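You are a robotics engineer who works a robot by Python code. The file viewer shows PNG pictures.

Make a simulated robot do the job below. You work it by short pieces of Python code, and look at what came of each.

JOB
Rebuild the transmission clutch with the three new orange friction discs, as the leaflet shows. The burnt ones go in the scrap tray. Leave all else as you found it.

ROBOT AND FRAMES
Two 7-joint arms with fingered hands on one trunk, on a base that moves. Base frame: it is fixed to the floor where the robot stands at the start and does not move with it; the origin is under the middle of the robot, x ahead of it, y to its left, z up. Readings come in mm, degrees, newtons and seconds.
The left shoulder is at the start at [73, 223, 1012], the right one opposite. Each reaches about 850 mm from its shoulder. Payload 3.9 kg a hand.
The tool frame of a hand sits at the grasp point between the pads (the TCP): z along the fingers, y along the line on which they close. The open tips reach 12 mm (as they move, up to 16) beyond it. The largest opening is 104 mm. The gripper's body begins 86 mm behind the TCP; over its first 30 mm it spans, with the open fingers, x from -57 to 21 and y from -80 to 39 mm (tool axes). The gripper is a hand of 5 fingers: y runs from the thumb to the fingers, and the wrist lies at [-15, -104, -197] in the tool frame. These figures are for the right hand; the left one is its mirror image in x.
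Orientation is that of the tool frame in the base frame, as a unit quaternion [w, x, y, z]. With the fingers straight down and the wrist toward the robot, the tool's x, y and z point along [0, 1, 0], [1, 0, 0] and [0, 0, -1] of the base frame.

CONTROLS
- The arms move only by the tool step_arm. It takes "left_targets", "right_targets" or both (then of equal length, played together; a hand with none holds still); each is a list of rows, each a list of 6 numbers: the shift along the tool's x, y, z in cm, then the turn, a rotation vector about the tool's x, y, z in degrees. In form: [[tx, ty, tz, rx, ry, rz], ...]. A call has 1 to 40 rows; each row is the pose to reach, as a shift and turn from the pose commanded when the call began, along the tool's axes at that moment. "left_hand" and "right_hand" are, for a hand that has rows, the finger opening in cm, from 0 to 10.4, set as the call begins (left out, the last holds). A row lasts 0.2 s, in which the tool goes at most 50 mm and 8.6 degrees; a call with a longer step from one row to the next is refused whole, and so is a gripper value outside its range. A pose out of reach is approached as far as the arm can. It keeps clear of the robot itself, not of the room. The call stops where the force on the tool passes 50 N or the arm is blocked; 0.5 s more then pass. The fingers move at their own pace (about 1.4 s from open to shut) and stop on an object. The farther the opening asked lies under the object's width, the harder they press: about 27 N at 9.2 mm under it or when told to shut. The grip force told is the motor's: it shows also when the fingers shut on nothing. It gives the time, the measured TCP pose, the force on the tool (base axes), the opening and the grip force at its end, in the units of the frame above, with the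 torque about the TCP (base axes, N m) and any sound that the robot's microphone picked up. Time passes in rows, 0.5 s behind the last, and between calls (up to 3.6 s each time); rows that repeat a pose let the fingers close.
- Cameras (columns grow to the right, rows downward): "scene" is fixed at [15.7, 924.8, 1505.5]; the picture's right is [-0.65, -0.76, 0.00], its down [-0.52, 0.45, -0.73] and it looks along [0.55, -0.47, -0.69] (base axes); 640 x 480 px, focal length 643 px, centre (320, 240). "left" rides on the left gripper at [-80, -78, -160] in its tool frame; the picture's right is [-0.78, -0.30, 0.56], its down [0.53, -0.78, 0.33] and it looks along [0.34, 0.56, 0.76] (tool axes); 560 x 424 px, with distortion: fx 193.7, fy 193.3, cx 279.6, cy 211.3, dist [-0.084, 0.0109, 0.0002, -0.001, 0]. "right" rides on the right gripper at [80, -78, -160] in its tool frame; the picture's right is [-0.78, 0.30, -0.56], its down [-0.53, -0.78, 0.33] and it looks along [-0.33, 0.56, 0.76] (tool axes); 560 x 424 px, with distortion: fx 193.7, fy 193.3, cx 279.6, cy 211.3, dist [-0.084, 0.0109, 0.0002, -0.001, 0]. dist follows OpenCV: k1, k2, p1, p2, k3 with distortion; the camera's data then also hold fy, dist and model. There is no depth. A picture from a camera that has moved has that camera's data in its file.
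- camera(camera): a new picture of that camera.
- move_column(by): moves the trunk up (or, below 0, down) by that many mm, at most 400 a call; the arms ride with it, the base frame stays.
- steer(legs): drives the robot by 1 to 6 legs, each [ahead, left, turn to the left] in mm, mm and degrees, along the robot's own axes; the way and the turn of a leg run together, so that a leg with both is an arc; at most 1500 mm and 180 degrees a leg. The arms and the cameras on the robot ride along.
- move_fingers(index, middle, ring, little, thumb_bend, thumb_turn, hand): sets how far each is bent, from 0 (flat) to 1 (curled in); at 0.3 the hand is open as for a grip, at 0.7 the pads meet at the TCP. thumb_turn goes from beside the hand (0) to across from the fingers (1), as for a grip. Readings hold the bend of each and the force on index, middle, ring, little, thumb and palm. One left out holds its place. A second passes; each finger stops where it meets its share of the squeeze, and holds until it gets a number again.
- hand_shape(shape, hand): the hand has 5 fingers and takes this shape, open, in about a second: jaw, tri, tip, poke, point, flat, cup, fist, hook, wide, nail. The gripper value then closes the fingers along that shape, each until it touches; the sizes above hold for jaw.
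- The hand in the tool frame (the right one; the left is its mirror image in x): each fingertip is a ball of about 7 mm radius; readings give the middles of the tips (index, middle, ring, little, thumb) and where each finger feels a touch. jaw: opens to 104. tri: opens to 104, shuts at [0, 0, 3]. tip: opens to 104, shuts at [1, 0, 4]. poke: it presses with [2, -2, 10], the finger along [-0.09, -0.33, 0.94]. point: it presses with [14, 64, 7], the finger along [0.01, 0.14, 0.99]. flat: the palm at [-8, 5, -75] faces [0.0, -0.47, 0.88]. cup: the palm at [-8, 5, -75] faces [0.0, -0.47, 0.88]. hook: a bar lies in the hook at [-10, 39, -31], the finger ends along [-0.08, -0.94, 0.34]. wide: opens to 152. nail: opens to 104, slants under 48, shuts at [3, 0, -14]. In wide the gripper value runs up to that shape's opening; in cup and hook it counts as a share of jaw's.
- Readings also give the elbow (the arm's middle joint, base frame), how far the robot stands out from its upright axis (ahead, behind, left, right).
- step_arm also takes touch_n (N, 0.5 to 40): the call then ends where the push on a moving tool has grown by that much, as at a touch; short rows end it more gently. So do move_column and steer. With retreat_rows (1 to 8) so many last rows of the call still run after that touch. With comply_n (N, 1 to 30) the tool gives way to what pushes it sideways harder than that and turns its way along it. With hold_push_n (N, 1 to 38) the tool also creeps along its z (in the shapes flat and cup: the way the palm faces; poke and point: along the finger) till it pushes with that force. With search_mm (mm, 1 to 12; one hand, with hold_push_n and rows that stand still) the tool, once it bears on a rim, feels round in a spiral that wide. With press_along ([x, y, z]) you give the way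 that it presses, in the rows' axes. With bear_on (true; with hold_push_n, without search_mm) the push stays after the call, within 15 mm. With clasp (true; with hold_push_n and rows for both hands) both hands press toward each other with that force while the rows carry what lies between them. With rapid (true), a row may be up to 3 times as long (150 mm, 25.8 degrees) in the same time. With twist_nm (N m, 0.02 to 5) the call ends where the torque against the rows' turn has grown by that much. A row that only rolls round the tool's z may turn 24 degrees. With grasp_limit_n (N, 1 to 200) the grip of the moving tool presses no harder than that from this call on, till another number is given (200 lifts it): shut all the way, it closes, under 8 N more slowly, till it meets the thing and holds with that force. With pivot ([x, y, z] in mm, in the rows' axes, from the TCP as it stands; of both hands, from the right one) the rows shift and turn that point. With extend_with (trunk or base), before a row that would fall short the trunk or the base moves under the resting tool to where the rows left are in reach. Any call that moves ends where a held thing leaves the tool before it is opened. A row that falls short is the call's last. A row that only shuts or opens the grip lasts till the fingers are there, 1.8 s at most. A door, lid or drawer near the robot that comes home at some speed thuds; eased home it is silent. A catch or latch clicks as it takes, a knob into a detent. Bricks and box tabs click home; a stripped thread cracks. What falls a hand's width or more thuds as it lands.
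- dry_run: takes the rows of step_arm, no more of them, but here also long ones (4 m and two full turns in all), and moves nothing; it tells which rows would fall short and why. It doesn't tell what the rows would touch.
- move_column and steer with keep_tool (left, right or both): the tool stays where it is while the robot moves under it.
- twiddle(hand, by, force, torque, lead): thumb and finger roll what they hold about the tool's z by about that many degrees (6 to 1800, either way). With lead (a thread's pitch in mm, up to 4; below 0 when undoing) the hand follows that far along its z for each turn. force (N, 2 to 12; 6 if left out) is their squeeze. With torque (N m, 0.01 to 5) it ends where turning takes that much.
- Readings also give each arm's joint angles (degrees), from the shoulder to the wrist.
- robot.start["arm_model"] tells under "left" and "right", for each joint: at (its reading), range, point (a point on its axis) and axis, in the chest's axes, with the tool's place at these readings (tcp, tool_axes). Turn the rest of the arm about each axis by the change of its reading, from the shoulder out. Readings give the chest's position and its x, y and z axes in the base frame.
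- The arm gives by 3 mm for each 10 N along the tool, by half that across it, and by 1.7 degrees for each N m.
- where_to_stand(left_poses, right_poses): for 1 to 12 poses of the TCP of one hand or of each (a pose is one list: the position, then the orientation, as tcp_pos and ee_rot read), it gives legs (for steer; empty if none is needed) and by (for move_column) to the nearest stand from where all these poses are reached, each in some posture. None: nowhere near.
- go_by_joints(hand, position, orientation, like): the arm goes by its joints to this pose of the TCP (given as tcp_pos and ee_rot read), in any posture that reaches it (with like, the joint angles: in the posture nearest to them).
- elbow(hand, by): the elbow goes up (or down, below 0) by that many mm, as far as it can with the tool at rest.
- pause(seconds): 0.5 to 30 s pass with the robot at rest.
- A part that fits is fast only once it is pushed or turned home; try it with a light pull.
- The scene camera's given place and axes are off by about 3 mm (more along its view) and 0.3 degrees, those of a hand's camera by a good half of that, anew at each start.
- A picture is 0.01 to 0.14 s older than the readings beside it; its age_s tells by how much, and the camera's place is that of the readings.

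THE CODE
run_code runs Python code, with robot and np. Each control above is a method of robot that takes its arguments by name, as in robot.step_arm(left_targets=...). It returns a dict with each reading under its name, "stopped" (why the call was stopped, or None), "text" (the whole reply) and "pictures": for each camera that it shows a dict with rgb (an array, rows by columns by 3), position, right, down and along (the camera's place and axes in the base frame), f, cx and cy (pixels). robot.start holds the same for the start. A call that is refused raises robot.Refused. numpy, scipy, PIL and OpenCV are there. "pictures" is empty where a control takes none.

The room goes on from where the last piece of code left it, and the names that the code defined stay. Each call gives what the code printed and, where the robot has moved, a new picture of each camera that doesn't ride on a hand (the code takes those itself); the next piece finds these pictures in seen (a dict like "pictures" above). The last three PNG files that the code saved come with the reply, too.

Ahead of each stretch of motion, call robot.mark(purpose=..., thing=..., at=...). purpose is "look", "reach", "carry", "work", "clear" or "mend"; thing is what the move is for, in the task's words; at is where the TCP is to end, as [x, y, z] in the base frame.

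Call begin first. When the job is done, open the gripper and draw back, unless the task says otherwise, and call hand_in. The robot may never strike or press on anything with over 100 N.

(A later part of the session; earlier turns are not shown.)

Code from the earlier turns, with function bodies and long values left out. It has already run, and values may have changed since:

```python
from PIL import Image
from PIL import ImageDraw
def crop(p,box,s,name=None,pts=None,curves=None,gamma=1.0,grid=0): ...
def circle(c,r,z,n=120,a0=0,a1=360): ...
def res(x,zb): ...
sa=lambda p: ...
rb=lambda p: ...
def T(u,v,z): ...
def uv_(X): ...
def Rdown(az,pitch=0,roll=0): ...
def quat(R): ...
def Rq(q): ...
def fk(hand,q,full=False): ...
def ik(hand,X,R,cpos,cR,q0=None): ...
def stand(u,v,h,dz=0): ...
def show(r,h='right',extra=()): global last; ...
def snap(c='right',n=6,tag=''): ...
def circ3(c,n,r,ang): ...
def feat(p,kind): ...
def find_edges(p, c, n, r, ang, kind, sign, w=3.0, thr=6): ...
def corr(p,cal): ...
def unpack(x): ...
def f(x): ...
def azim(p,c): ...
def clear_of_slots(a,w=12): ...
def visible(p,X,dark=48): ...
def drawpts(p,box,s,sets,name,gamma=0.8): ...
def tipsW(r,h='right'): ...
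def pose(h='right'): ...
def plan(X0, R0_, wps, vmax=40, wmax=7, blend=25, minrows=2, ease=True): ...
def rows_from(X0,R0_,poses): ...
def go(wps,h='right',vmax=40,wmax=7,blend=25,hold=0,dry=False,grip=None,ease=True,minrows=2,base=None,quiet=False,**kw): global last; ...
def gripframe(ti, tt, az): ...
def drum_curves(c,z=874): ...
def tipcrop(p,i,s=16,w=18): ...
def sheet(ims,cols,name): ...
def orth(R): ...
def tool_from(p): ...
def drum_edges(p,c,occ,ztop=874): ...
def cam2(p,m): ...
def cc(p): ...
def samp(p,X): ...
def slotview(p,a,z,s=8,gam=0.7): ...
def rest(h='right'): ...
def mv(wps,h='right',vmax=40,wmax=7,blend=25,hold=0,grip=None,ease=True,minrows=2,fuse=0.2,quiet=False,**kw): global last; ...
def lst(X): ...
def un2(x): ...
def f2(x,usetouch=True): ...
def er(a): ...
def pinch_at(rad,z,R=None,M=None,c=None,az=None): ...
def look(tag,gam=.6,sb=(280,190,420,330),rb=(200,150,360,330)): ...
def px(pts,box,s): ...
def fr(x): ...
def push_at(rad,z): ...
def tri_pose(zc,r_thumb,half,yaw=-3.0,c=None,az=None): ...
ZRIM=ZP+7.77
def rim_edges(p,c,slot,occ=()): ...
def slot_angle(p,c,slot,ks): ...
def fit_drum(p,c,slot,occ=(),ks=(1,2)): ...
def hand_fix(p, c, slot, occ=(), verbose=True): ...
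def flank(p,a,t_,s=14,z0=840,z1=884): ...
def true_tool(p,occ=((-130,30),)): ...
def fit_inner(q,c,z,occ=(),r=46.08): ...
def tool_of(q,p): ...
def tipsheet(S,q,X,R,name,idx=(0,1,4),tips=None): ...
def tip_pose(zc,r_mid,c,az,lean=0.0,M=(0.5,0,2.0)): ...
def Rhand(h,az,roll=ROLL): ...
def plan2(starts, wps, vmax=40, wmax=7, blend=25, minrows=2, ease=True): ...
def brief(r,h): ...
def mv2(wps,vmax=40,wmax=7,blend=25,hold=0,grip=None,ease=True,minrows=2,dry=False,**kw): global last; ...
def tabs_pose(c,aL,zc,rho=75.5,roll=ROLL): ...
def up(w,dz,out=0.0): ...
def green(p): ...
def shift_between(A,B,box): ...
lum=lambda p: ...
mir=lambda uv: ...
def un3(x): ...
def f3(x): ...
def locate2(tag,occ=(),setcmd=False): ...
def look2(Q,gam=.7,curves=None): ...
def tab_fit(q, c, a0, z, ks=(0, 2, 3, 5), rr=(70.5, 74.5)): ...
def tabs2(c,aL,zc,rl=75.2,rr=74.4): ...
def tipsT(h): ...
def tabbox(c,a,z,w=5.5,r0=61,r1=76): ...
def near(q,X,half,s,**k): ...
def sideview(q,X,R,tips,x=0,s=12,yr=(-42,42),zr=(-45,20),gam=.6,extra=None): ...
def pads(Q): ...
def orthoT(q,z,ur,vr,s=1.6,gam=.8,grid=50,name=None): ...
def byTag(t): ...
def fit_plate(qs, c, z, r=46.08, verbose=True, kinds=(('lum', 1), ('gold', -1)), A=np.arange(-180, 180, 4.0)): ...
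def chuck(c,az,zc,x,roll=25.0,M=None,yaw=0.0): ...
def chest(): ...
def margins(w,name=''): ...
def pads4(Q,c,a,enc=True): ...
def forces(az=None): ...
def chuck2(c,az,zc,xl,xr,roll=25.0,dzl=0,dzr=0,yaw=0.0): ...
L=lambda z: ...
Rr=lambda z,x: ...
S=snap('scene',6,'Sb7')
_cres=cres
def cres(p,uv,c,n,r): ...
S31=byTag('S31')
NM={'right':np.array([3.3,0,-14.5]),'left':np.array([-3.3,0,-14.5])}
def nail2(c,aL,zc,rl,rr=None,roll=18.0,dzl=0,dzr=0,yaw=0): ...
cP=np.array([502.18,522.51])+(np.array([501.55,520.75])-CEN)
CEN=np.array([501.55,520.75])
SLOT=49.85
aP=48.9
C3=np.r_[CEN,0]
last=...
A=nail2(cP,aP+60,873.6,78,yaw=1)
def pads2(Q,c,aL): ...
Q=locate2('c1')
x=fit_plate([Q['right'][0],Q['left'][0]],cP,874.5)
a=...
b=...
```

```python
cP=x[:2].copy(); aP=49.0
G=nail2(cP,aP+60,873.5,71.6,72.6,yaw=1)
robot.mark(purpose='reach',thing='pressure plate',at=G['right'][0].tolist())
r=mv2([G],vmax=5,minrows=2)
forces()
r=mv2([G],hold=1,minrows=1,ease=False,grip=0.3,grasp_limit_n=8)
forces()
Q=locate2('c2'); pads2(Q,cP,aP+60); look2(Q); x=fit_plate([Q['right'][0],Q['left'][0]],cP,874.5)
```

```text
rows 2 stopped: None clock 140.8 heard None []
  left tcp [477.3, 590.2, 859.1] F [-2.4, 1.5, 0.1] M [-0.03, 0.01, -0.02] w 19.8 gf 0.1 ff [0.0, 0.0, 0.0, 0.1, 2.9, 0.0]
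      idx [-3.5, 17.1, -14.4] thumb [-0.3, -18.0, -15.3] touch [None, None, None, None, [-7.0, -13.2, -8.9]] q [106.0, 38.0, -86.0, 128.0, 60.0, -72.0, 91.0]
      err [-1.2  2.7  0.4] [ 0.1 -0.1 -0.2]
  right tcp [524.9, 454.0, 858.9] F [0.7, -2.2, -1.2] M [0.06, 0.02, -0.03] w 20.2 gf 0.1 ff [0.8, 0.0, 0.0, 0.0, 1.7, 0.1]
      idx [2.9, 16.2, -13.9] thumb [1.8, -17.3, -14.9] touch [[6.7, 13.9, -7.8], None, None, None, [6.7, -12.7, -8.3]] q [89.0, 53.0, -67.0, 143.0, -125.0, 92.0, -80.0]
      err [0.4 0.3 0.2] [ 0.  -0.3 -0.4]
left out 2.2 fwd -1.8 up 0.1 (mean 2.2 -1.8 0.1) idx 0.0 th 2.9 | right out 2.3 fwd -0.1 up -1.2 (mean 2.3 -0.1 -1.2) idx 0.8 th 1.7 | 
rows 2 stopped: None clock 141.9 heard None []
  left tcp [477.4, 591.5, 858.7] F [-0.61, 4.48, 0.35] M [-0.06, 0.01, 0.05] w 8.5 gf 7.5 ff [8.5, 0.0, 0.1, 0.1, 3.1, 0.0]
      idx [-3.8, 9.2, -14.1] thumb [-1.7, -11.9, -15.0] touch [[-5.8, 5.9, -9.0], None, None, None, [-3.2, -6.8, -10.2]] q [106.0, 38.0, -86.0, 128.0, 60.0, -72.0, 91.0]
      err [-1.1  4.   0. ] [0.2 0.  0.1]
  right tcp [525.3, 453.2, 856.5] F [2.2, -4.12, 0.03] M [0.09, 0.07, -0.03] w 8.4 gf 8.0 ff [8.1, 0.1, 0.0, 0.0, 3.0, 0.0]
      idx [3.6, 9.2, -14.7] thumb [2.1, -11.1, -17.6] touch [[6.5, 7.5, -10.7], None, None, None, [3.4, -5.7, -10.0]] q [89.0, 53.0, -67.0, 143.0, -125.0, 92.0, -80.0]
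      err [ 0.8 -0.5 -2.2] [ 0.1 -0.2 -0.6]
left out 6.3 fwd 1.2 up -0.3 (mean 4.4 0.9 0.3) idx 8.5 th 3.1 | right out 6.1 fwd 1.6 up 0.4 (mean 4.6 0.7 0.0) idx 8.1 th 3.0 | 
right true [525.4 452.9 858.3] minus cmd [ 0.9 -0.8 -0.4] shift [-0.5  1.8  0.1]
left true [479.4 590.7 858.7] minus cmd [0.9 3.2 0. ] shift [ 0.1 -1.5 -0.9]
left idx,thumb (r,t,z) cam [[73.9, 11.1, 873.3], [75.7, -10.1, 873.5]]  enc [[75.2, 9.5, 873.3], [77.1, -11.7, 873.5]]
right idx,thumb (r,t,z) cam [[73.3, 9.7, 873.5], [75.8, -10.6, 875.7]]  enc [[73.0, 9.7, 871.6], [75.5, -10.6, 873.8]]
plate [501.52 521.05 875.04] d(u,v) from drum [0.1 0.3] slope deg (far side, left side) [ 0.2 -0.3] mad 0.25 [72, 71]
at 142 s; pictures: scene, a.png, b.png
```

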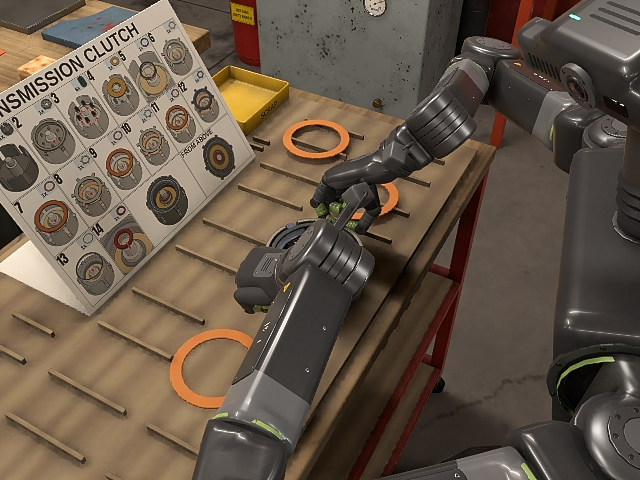

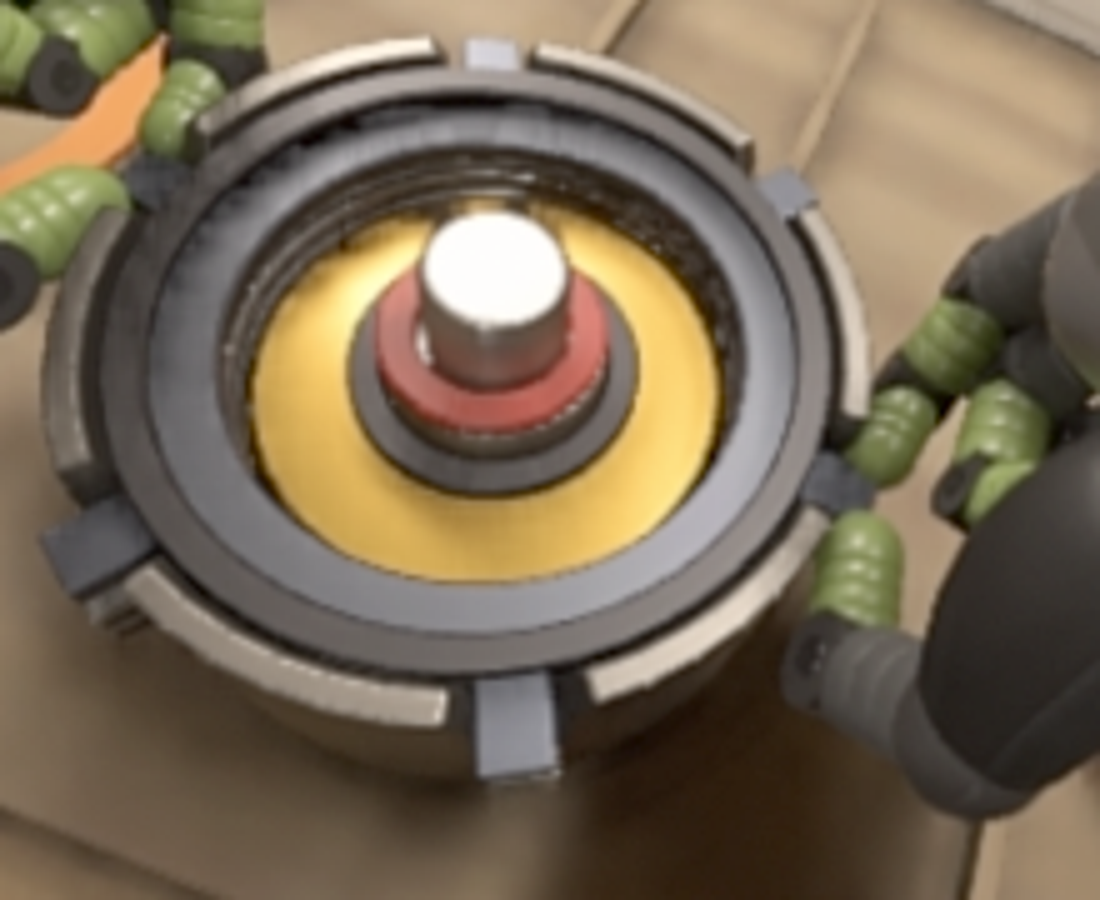

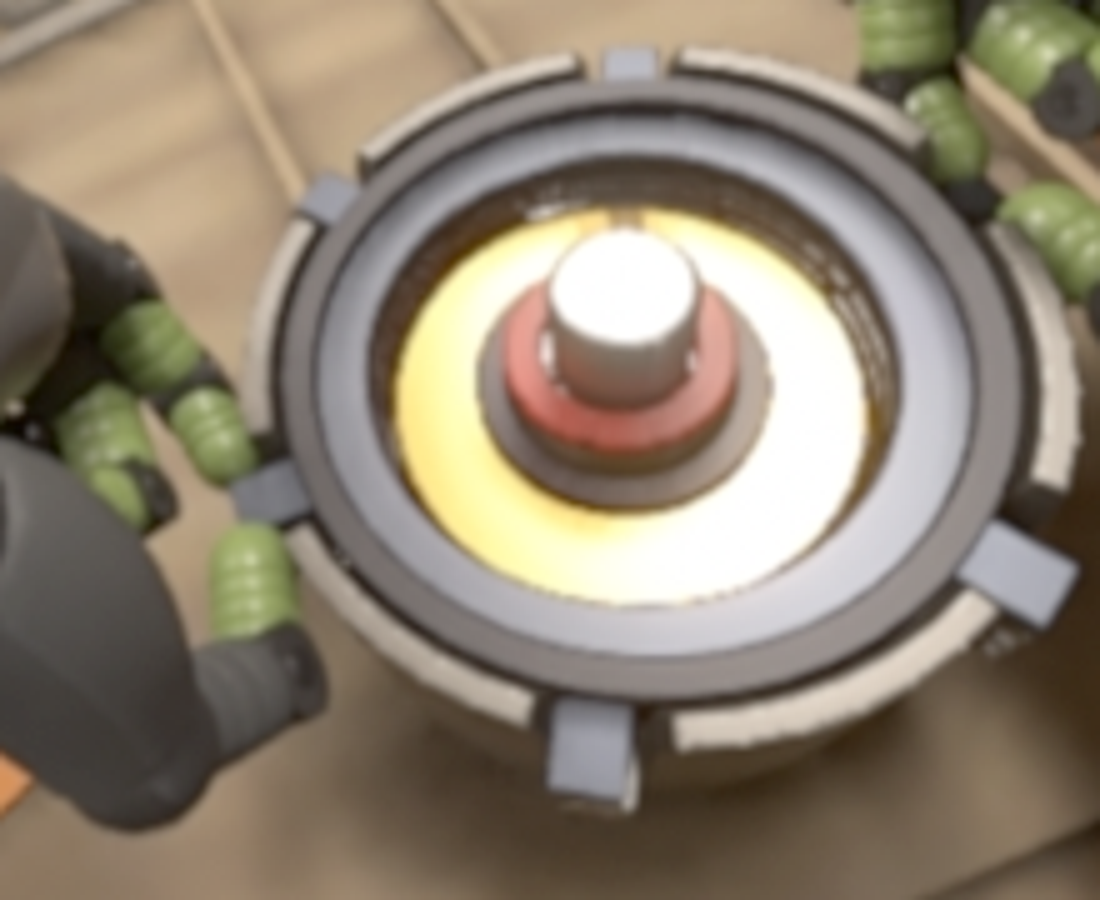

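```python
W=up(G,7,0.5)
robot.mark(purpose='carry',thing='pressure plate with the snap ring',at=W['right'][0].tolist())
r=mv2([W],vmax=3,minrows=3)
forces()
Q=locate2('c3'); pads2(Q,cP,aP+60); look2(Q); x=fit_plate([Q['right'][0],Q['left'][0]],cP,880)
```

```text
rows 4 stopped: None clock 143.3 heard None []
  left tcp [475.4, 590.9, 865.4] F [-1.3, 3.9, -2.7] M [-0.06, 0.01, 0.02] w 3.5 gf 2.7 ff [6.6, 0.0, 0.0, 0.1, 4.8, 0.0]
      idx [-4.3, 8.1, -13.8] thumb [-1.5, -11.7, -14.7] touch [[-6.2, 5.9, -11.1], None, None, None, [-4.2, -6.8, -9.5]] q [107.0, 38.0, -86.0, 128.0, 61.0, -72.0, 91.0]
      err [-2.9  2.9 -0.3] [ 0.1  0.1 -0.1]
  right tcp [525.6, 452.5, 864.5] F [1.6, -4.5, -3.9] M [0.06, 0.03, 0.01] w 3.1 gf 1.0 ff [6.2, 0.0, 0.0, 0.1, 2.8, 0.0]
      idx [4.8, 7.9, -12.6] thumb [1.6, -11.4, -14.8] touch [[7.7, 6.9, -10.5], None, None, None, [4.7, -7.0, -8.6]] q [90.0, 53.0, -66.0, 143.0, -124.0, 93.0, -80.0]
      err [ 0.9 -0.7 -1.2] [ 0.  -0.3 -0.5]
left out 4.1 fwd 0.0 up -2.7 (mean 4.1 0.0 -2.7) idx 6.6 th 4.8 | right out 4.8 fwd 0.0 up -3.9 (mean 4.8 0.0 -3.9) idx 6.2 th 2.8 | 
right true [525.3 452.8 863.1] minus cmd [ 0.6 -0.4 -2.6] shift [-1.9  1.   0. ]
left true [477.3 590.  863.4] minus cmd [-1.   2.  -2.3] shift [ 0.5 -0.5 -0.9]
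left idx,thumb (r,t,z) cam [[73.3, 7.8, 877.8], [75.9, -12.0, 877.9]]  enc [[74.8, 6.3, 879.8], [77.4, -13.5, 879.9]]
right idx,thumb (r,t,z) cam [[71.6, 8.2, 876.6], [75.5, -11.0, 877.6]]  enc [[72.0, 8.4, 878.0], [75.9, -10.8, 879.0]]
plate [500.57 520.78 878.48] d(u,v) from drum [-0.9  0.4] slope deg (far side, left side) [ 3.2 -0.1] mad 0.23 [71, 71]
at 143 s; pictures: scene, a.png, b.png
```

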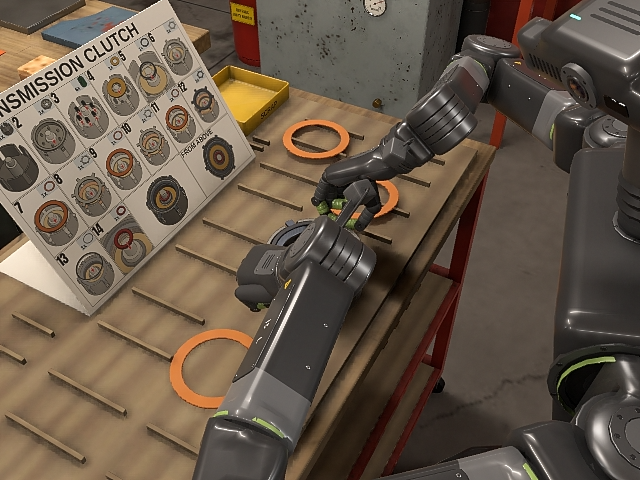

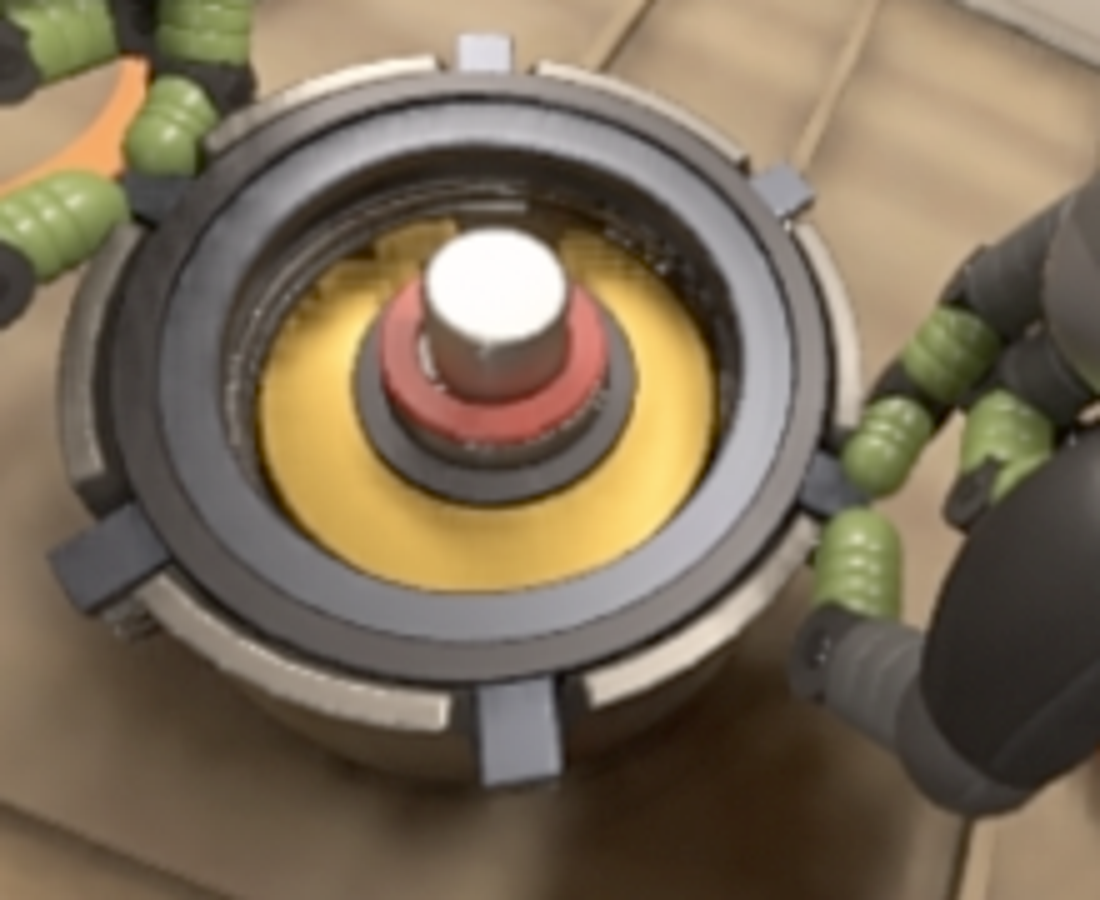

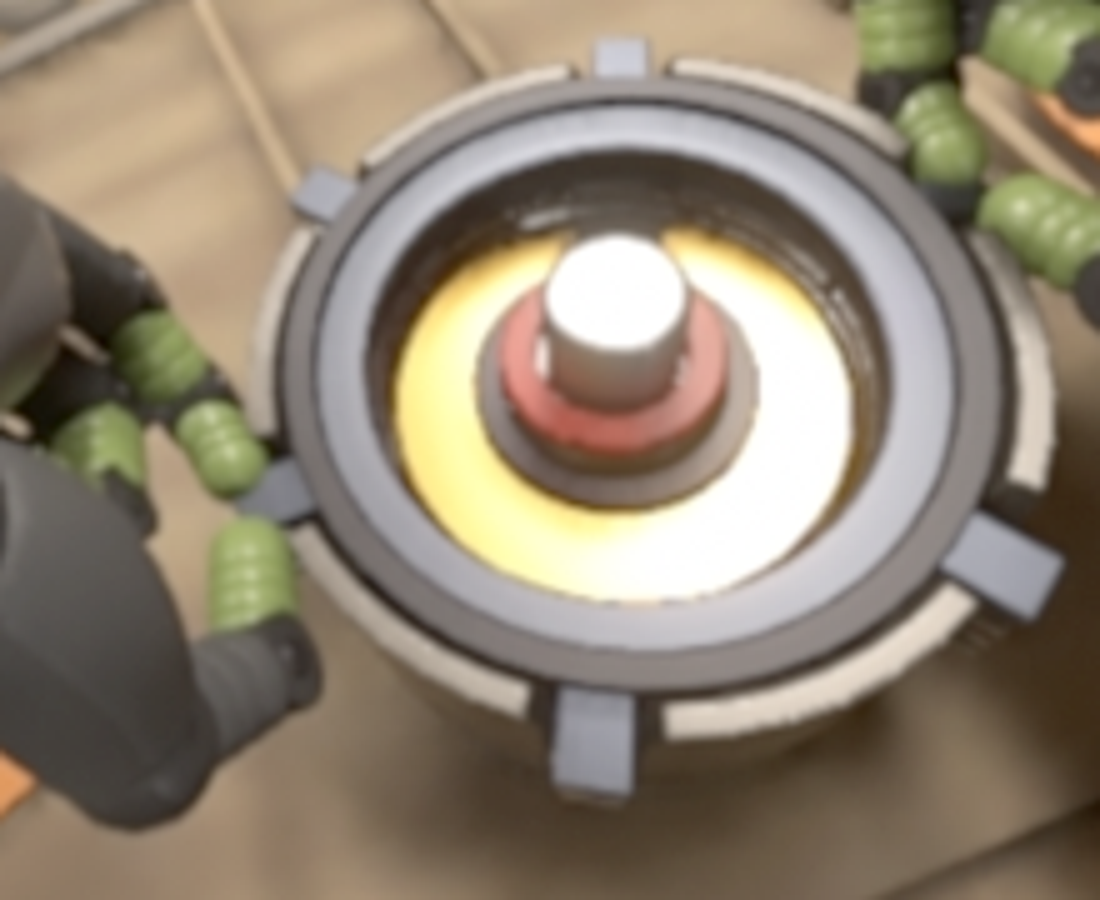

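```python
W=up(W,5,0.3)
r=mv2([W],vmax=2,minrows=3,grip=0.0,grasp_limit_n=10)
forces()
Q=locate2('c4'); pads2(Q,cP,aP+60); look2(Q); x=fit_plate([Q['right'][0],Q['left'][0]],x[:2],883)
```

```text
rows 4 stopped: None clock 144.8 heard None []
  left tcp [475.7, 591.9, 870.5] F [-6.3, 9.7, 1.3] M [-0.03, 0.04, 0.14] w 2.1 gf 10.2 ff [21.8, 0.1, 0.0, 0.0, 0.0, 0.0]
      idx [-4.5, 7.7, -13.1] thumb [-3.0, -10.2, -15.5] touch [[-6.9, 8.1, -8.4], None, None, None, None] q [107.0, 38.0, -85.0, 128.0, 62.0, -73.0, 90.0]
      err [-2.5  3.6 -0.2] [0.3 0.4 0.2]
  right tcp [527.1, 448.8, 871.3] F [3.9, -18.9, 4.0] M [-0.07, -0.1, 0.0] w 0.0 gf 10.1 ff [0.0, 0.0, 0.1, 0.0, 0.0, 0.0]
      idx [4.7, 3.4, -16.4] thumb [2.8, -6.4, -18.0] touch None q [91.0, 54.0, -66.0, 143.0, -122.0, 93.0, -81.0]
      err [ 2.3 -4.1  0.6] [ 0.3 -0.4 -0.9]
left out 11.2 fwd -2.8 up 1.3 (mean 11.2 -2.8 1.3) idx 21.8 th 0.0 | right out 19.1 fwd -2.5 up 4.0 (mean 19.1 -2.5 4.0) idx 0.0 th 0.0 | 
right true [526.8 448.1 871.1] minus cmd [ 2.  -4.8  0.4] shift [-0.9  0.9 -1.2]
left true [476.8 589.8 870.3] minus cmd [-1.4  1.5 -0.4] shift [ 0.2 -2.3 -1.5]
left idx,thumb (r,t,z) cam [[72.8, 6.9, 884.1], [74.6, -11.1, 886.0]]  enc [[75.1, 6.6, 884.3], [76.9, -11.3, 886.2]]
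right idx,thumb (r,t,z) cam [[77.9, 3.5, 888.2], [80.2, -6.3, 889.0]]  enc [[77.4, 4.1, 888.4], [79.7, -5.7, 889.2]]
plate [501.39 523.22 884.  ] d(u,v) from drum [0.8 2.4] slope deg (far side, left side) [10.8 -1.7] mad 0.17 [72, 62]
at 145 s; pictures: scene, a.png, b.png
```

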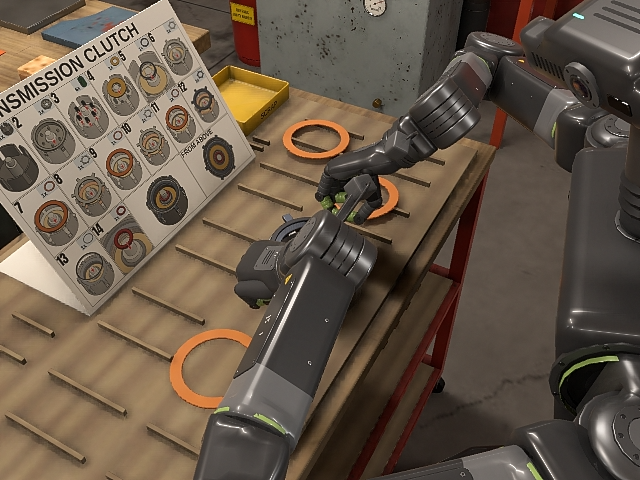

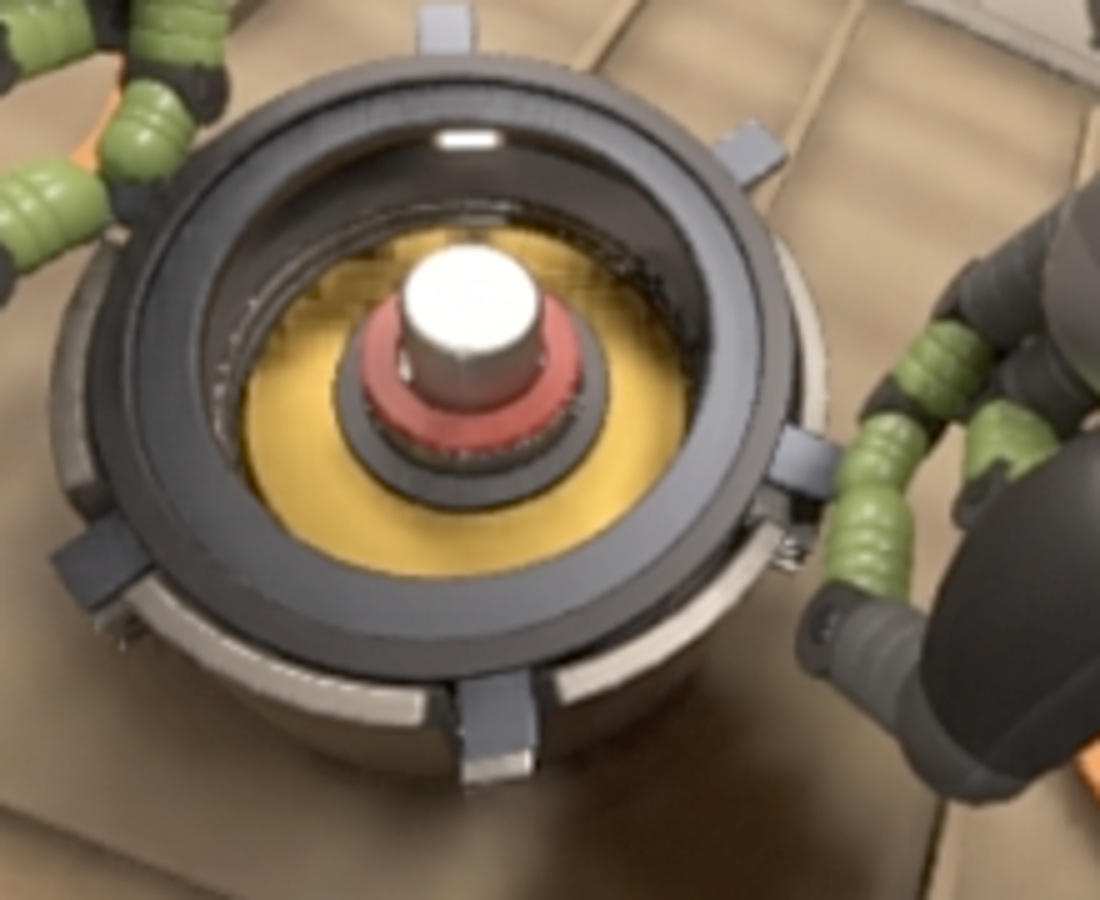

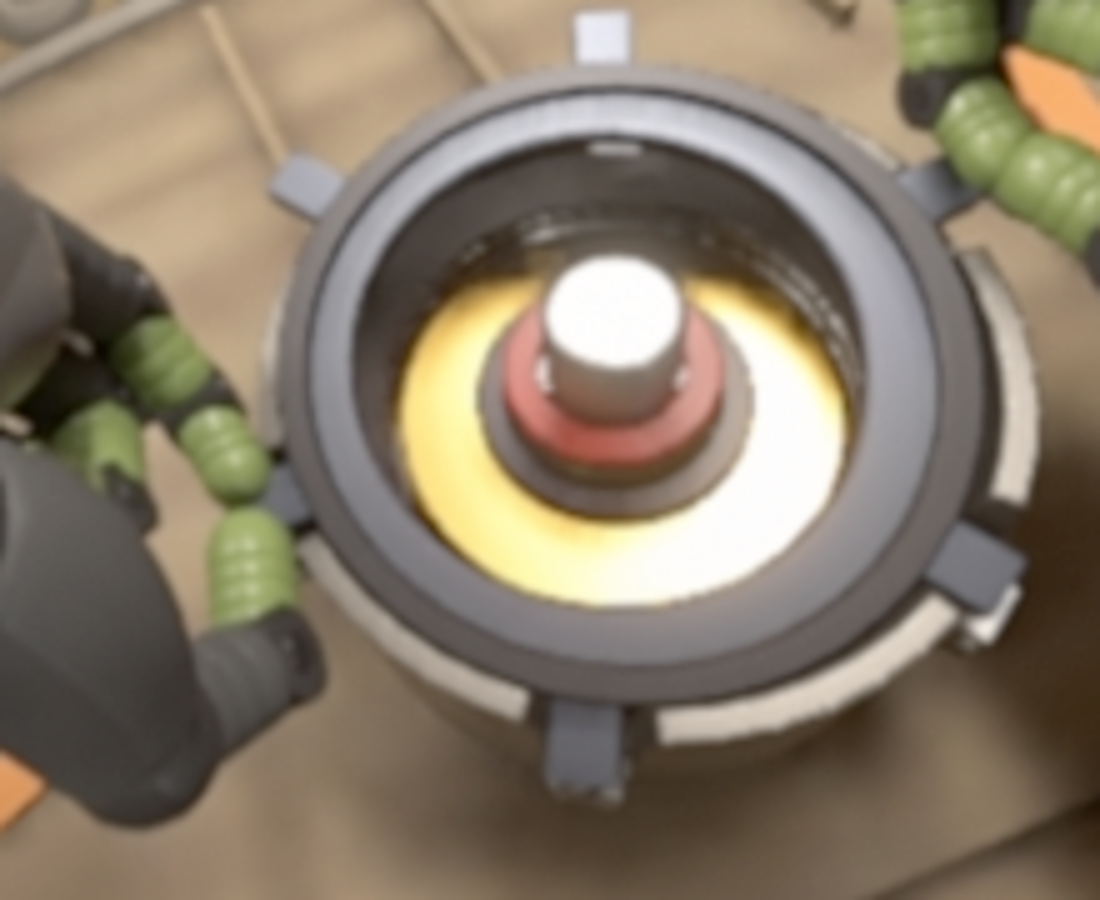

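```python
def plate_view(q,x,s=4,R_=84,gam=.7,a0=None,dz=0):
    n=np.r_[x[3:5],1]; n/=np.linalg.norm(n); e1=er(21)-n*(er(21)@n); e1/=np.linalg.norm(e1); e2=np.cross(n,e1)
    g=np.arange(R_,-R_,-1/s); P=x[:3]+dz*n+g[:,None,None]*e1+g[None,:,None]*e2
    im=Image.fromarray((255*(samp(q,P)/255.)**gam).astype(np.uint8)); d=ImageDraw.Draw(im,'RGBA')
    f=lambda X:[((R_-(p-x[:3])@e2)*s,(R_-(p-x[:3])@e1)*s) for p in X]
    for k in range(6):
        a=np.radians((SLOT if a0 is None else a0)+60*k-21); e=np.cos(a)*e1+np.sin(a)*e2; t=np.cross(n,e)
        d.line(f([x[:3]+61*e-5.5*t,x[:3]+76*e-5.5*t,x[:3]+76*e+5.5*t,x[:3]+61*e+5.5*t]),fill=(0,255,255,160))
        if np.linalg.norm(x[:2]-CEN)<20:
            E=er(SLOT+60*k); Tt=er(SLOT+60*k+90)
            for sg in(-1,1): d.line(f([np.r_[CEN,x[2]]+r_*E+sg*10*Tt for r_ in (63,80)]),fill=(255,0,0,200))
    return im
sheet([plate_view(Q[h][0],x,3.3) for h in ('right','left')],2,'a.png')
for h in Q: print(slot_angle(Q[h][0],CEN,SLOT,(2,3)))
```

```text
[(np.float64(-8.8), np.float64(8.8)), (np.float64(-8.8), np.float64(9.0))]
[(np.float64(-9.2), np.float64(8.6)), (np.float64(-9.1), np.float64(9.0))]
at 145 s; pictures: a.png
```

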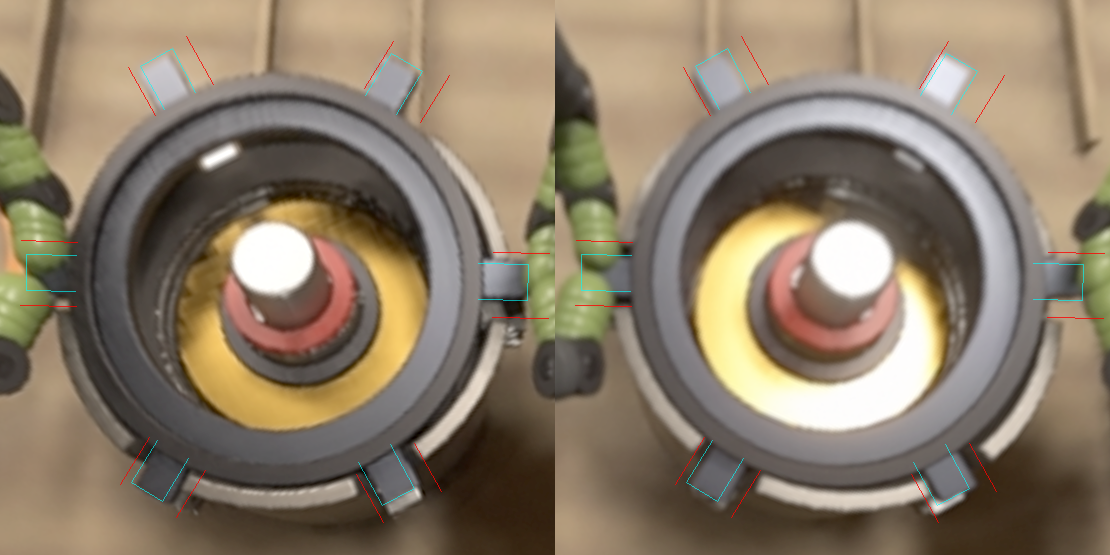

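```python
D=nail2(cP,aP+60,875.5,73,77,yaw=1)
robot.mark(purpose='mend',thing='pressure plate',at=D['right'][0].tolist())
r=mv2([D],vmax=6,minrows=2); forces()
A=nail2(cP,aP+60,873.5,77,77.5,yaw=1)
r=mv2([A],vmax=6,minrows=2,grip=2.0); forces()
Q=locate2('c5'); pads2(Q,cP,aP+60); look2(Q); x=fit_plate([Q['right'][0],Q['left'][0]],cP,874.5)
print([tab_fit(Q[h][0],x[:2],aP,874.3,ks=range(6)) for h in Q])
for h in Q: print(slot_angle(Q[h][0],CEN,SLOT,(2,3)))
S=snap('scene',6,'Sc5'); crop(cc(S),(250,190,390,320),8,'c.png',gamma=.6,curves=[(circle(CEN,68.55,ZRIM),'cyan'),(circle(CEN,64.16,ZRIM),'cyan')])
```

```text
rows 2 stopped: stopped in row 1 (right hand): the held thing left the tool; the commanded pose is now the measured one clock 145.6 heard None []
  left tcp [476.0, 594.2, 870.5] F [-0.2, -0.7, -3.9] M [0.03, 0.06, -0.03] w 1.2 gf 10.1 ff [13.7, 0.0, 0.1, 0.0, 10.5, 0.1]
      idx [-3.8, 7.3, -12.1] thumb [-3.0, -9.6, -16.8] touch [[-4.5, 5.4, -8.7], None, None, None, [-4.0, -6.1, -8.9]] q [107.0, 38.0, -85.0, 128.0, 62.0, -73.0, 90.0]
      err [-1.3  0.8 -0.6] [0.3 0.5 0.2]
  right tcp [528.4, 451.5, 871.0] F [0.0, 0.6, -0.8] M [0.03, -0.01, 0.0] w 0.0 gf 10.0 ff [0.0, 0.1, 0.0, 0.1, 0.0, 0.0]
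      idx [6.1, 0.5, -15.1] thumb [0.8, -4.0, -18.0] touch None q [91.0, 54.0, -65.0, 143.0, -122.0, 93.0, -81.0]
      err [ 0.4  1.2 -0.5] [ 0.4 -0.4 -0.7]
left out -0.6 fwd -0.4 up -3.9 (mean -0.6 -0.4 -3.9) idx 13.7 th 10.5 | right out -0.6 fwd 0.2 up -0.8 (mean -0.6 0.2 -0.8) idx 0.0 th 0.0 | 
rows 4 stopped: None clock 147.3 heard None []
  left tcp [475.3, 592.3, 859.7] F [0.4, 0.0, 0.2] M [0.0, 0.01, 0.01] w 21.8 gf 0.1 ff [0.1, 0.0, 0.0, 0.0, 0.0, 0.1]
      idx [-3.2, 17.8, -14.8] thumb [-2.7, -19.5, -15.0] touch None q [106.0, 38.0, -86.0, 128.0, 60.0, -72.0, 91.0]
      err [-1.4 -0.3  1. ] [0.2 0.2 0.3]
  right tcp [526.0, 449.4, 858.8] F [-1.0, -0.1, 0.4] M [-0.03, 0.01, -0.03] w 18.7 gf 0.1 ff [0.0, 0.0, 0.1, 0.0, 0.1, 0.0]
      idx [3.4, 17.2, -13.1] thumb [2.9, -17.7, -15.1] touch None q [89.0, 54.0, -67.0, 144.0, -125.0, 92.0, -80.0]
      err [-0.1  0.3  0.1] [ 0.4 -0.4 -0.7]
left out -0.1 fwd 0.4 up 0.2 (mean -0.1 0.4 0.2) idx 0.1 th 0.0 | right out -0.2 fwd -1.0 up 0.4 (mean -0.2 -1.0 0.4) idx 0.0 th 0.1 | 
right true [524.7 448.3 858.9] minus cmd [-1.4 -0.7  0.2] shift [-0.3 -0.   0.8]
left true [477.1 589.9 859. ] minus cmd [ 0.3 -2.7  0.3] shift [-0.3 -2.4 -1.2]
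left idx,thumb (r,t,z) cam [[74.8, 17.2, 874.1], [74.5, -20.1, 874.1]]  enc [[77.7, 16.4, 874.7], [77.4, -20.9, 874.8]]
right idx,thumb (r,t,z) cam [[77.2, 15.5, 872.6], [78.5, -19.4, 874.0]]  enc [[76.6, 17.1, 872.4], [77.9, -17.8, 873.9]]
plate [501.16 519.98 874.83] d(u,v) from drum [-0.7 -0.6] slope deg (far side, left side) [ 0.5 -0.6] mad 0.24 [73, 73]
[{0: 1.1, 1: 2.1, 2: 2.1, 3: 2.7, 4: 0.8, 5: 1.5}, {0: 0.8, 1: 1.3, 2: 2.2, 3: 3.5, 4: 2.4, 5: 1.3}]
[(np.float64(-9.3), np.float64(8.4)), (np.float64(-9.1), np.float64(8.9))]
[(np.float64(-9.5), np.float64(8.5)), (np.float64(-9.0), np.float64(9.1))]
at 147 s; pictures: scene, a.png, b.png, c.png
```

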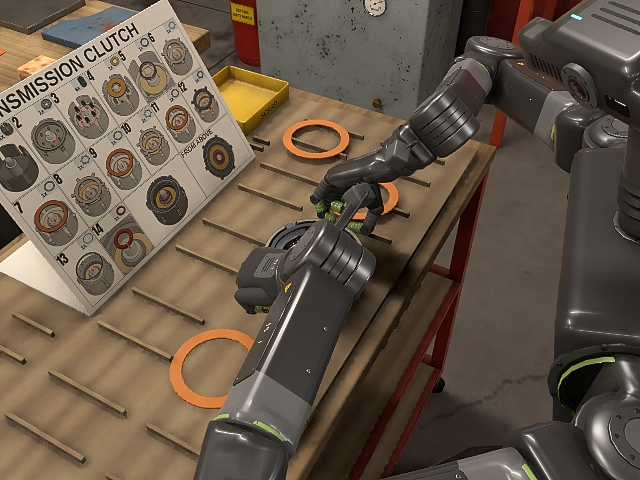

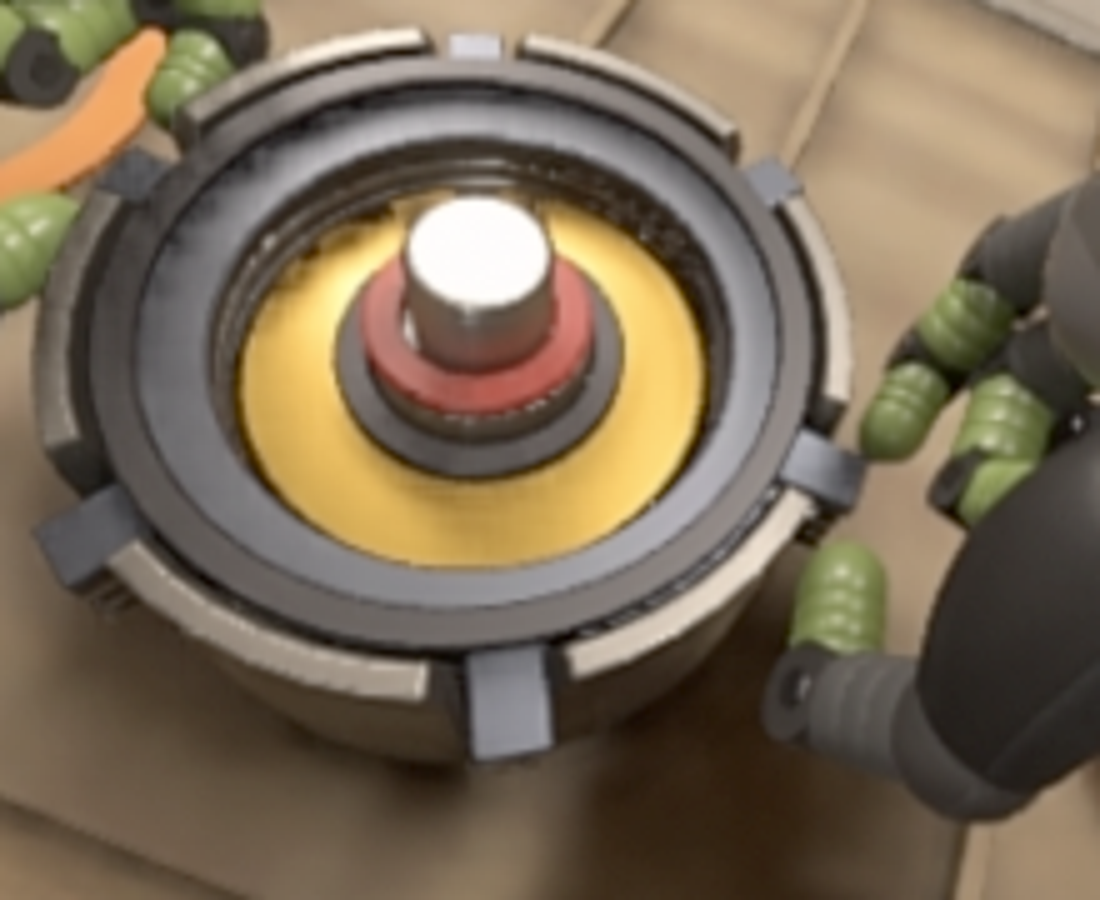

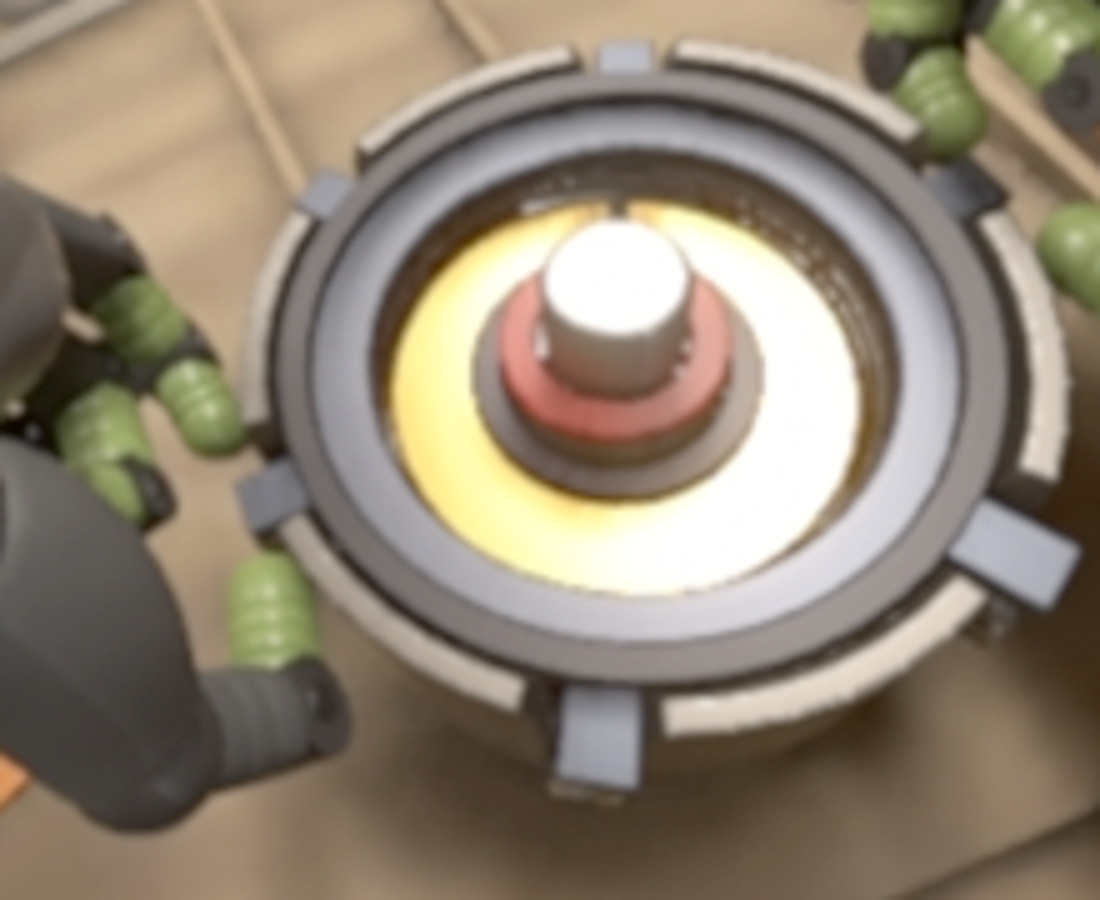

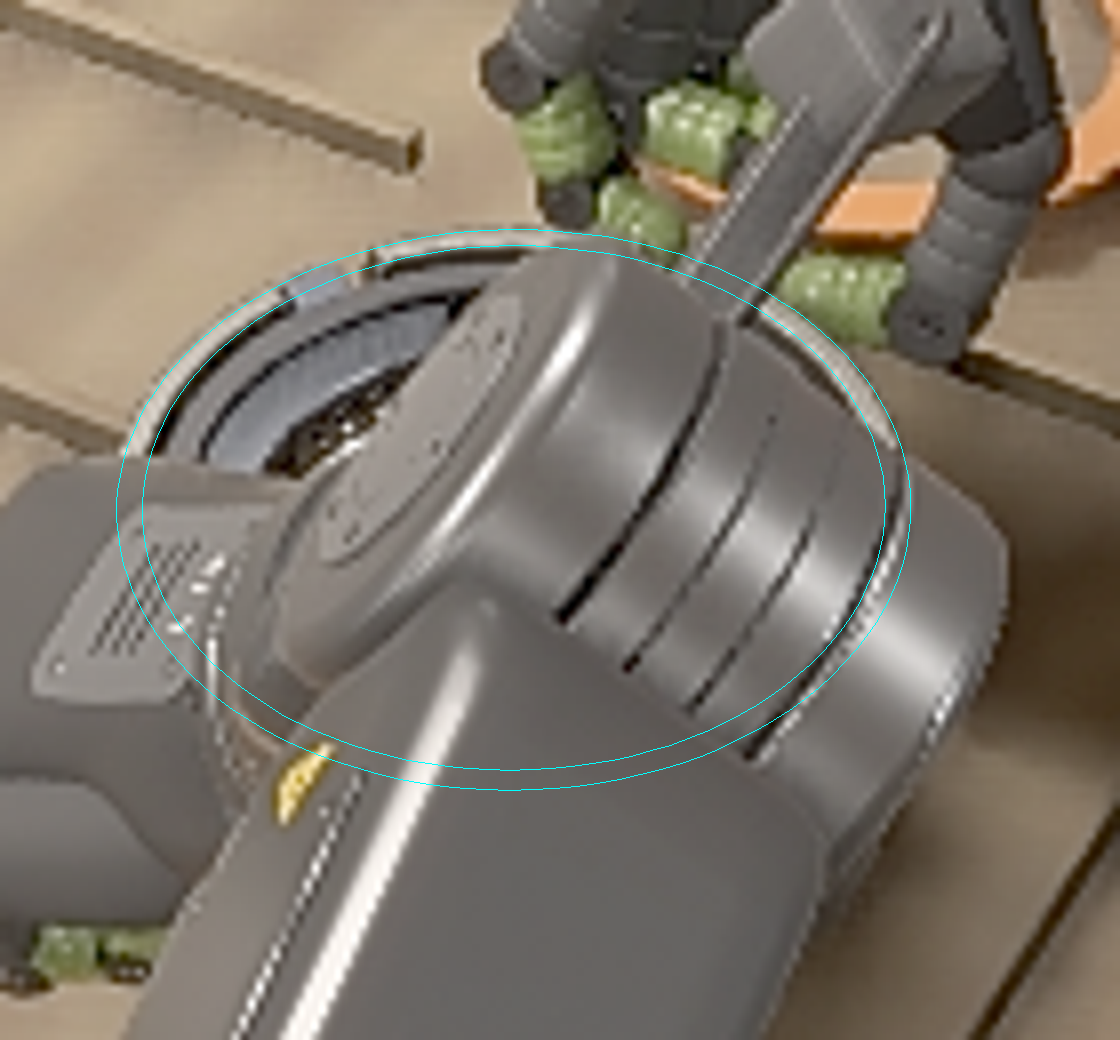

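```python
BIAS={'right':np.array([-0.4,1.4]),'left':np.array([-0.4,-0.7])}
def recentre(Q):
    global CEN,C3
    d=-np.mean([(Q[h][0]['position']-cc(Q[h][3])['position'])[:2]-BIAS[h] for h in Q],0); CEN=CEN+d; C3=np.r_[CEN,0]; print('drum moved',d.round(2),'->',CEN.round(2)); return d
d=recentre(Q); cP=x[:2]+d; aP=50.4; SLOT=49.7
G=nail2(cP,aP+60,877.0,72.6,73.0,yaw=0)
robot.mark(purpose='reach',thing='pressure plate',at=G['right'][0].tolist())
r=mv2([G],vmax=5,minrows=2)
forces()
r=mv2([G],hold=1,minrows=1,ease=False,grip=0.4,grasp_limit_n=7)
forces()
Q=locate2('c6'); pads2(Q,cP,aP+60); look2(Q); x=fit_plate([Q['right'][0],Q['left'][0]],cP,874.5)
```

```text
drum moved [-0.09  1.54] -> [501.46 522.29]
rows 2 stopped: None clock 148.1 heard None []
  left tcp [474.7, 589.9, 861.8] F [-1.7, 3.7, -1.5] M [-0.05, -0.04, 0.0] w 21.3 gf 0.1 ff [2.3, 0.0, 0.1, 0.0, 2.4, 0.0]
      idx [-2.6, 18.0, -13.7] thumb [-0.7, -17.3, -15.1] touch [[-5.4, 14.2, -7.6], None, None, None, [-6.8, -13.0, -7.6]] q [106.0, 38.0, -86.0, 128.0, 60.0, -74.0, 92.0]
      err [-1.5  1.6 -0.4] [0.3 0.3 0.4]
  right tcp [523.6, 454.3, 862.8] F [-0.3, -0.9, -0.4] M [0.0, 0.0, 0.03] w 18.7 gf 0.0 ff [0.1, 0.1, 0.2, 0.1, 1.2, 0.0]
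      idx [3.4, 17.2, -13.1] thumb [1.7, -18.2, -15.3] touch [None, None, None, None, [7.6, -13.4, -8.3]] q [90.0, 53.0, -66.0, 143.0, -124.0, 92.0, -80.0]
      err [-2.5 -0.1  0.6] [ 0.2 -0.3 -0.7]
left out 4.1 fwd -0.3 up -1.5 (mean 4.1 -0.3 -1.5) idx 2.3 th 2.4 | right out 0.7 fwd -0.6 up -0.4 (mean 0.7 -0.6 -0.4) idx 0.1 th 1.2 | 
rows 2 stopped: None clock 149.1 heard None []
  left tcp [475.7, 592.1, 862.6] F [-0.89, 6.55, 0.24] M [-0.08, -0.01, 0.07] w 11.0 gf 0.2 ff [5.7, 0.0, 0.1, 0.0, 2.4, 0.0]
      idx [-3.1, 12.8, -11.8] thumb [-0.7, -12.9, -15.1] touch [[-7.1, 9.2, -5.4], None, None, None, [-7.1, -9.1, -7.8]] q [106.0, 38.0, -86.0, 128.0, 60.0, -74.0, 92.0]
      err [-0.5  3.8  0.4] [0.4 0.4 0.7]
  right tcp [526.6, 454.5, 861.4] F [1.92, -3.28, -0.02] M [0.0, 0.04, -0.02] w 8.5 gf 4.4 ff [4.3, 0.0, 0.0, 0.0, 1.8, 0.0]
      idx [2.9, 12.2, -11.6] thumb [1.9, -12.0, -14.1] touch [[5.6, 8.1, -7.6], None, None, None, [3.2, -6.9, -10.5]] q [90.0, 53.0, -66.0, 143.0, -124.0, 92.0, -81.0]
      err [ 0.5  0.1 -0.8] [ 0.5 -0.3 -0.8]
left out 7.6 fwd 1.9 up -0.2 (mean 6.4 1.4 0.2) idx 5.7 th 2.4 | right out 4.0 fwd 0.8 up 1.4 (mean 3.7 0.7 -0.0) idx 4.3 th 1.8 | 
right true [525.5 454.1 862.4] minus cmd [-0.6 -0.2  0.3] shift [-0.3  1.3  0.7]
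left true [476.9 591.2 862.3] minus cmd [0.6 2.9 0.1] shift [ 0.3  0.  -2.2]
left idx,thumb (r,t,z) cam [[74.5, 14.4, 874.5], [77.5, -11.3, 876.9]]  enc [[75.7, 13.7, 874.7], [78.7, -12.1, 877.3]]
right idx,thumb (r,t,z) cam [[72.7, 11.5, 874.5], [74.1, -12.8, 876.3]]  enc [[72.8, 12.7, 873.4], [74.2, -11.6, 875.3]]
plate [501.08 521.5  874.86] d(u,v) from drum [-0.7 -0.6] slope deg (far side, left side) [ 0.5 -0.6] mad 0.24 [72, 73]
at 149 s; pictures: scene, a.png, b.png
```

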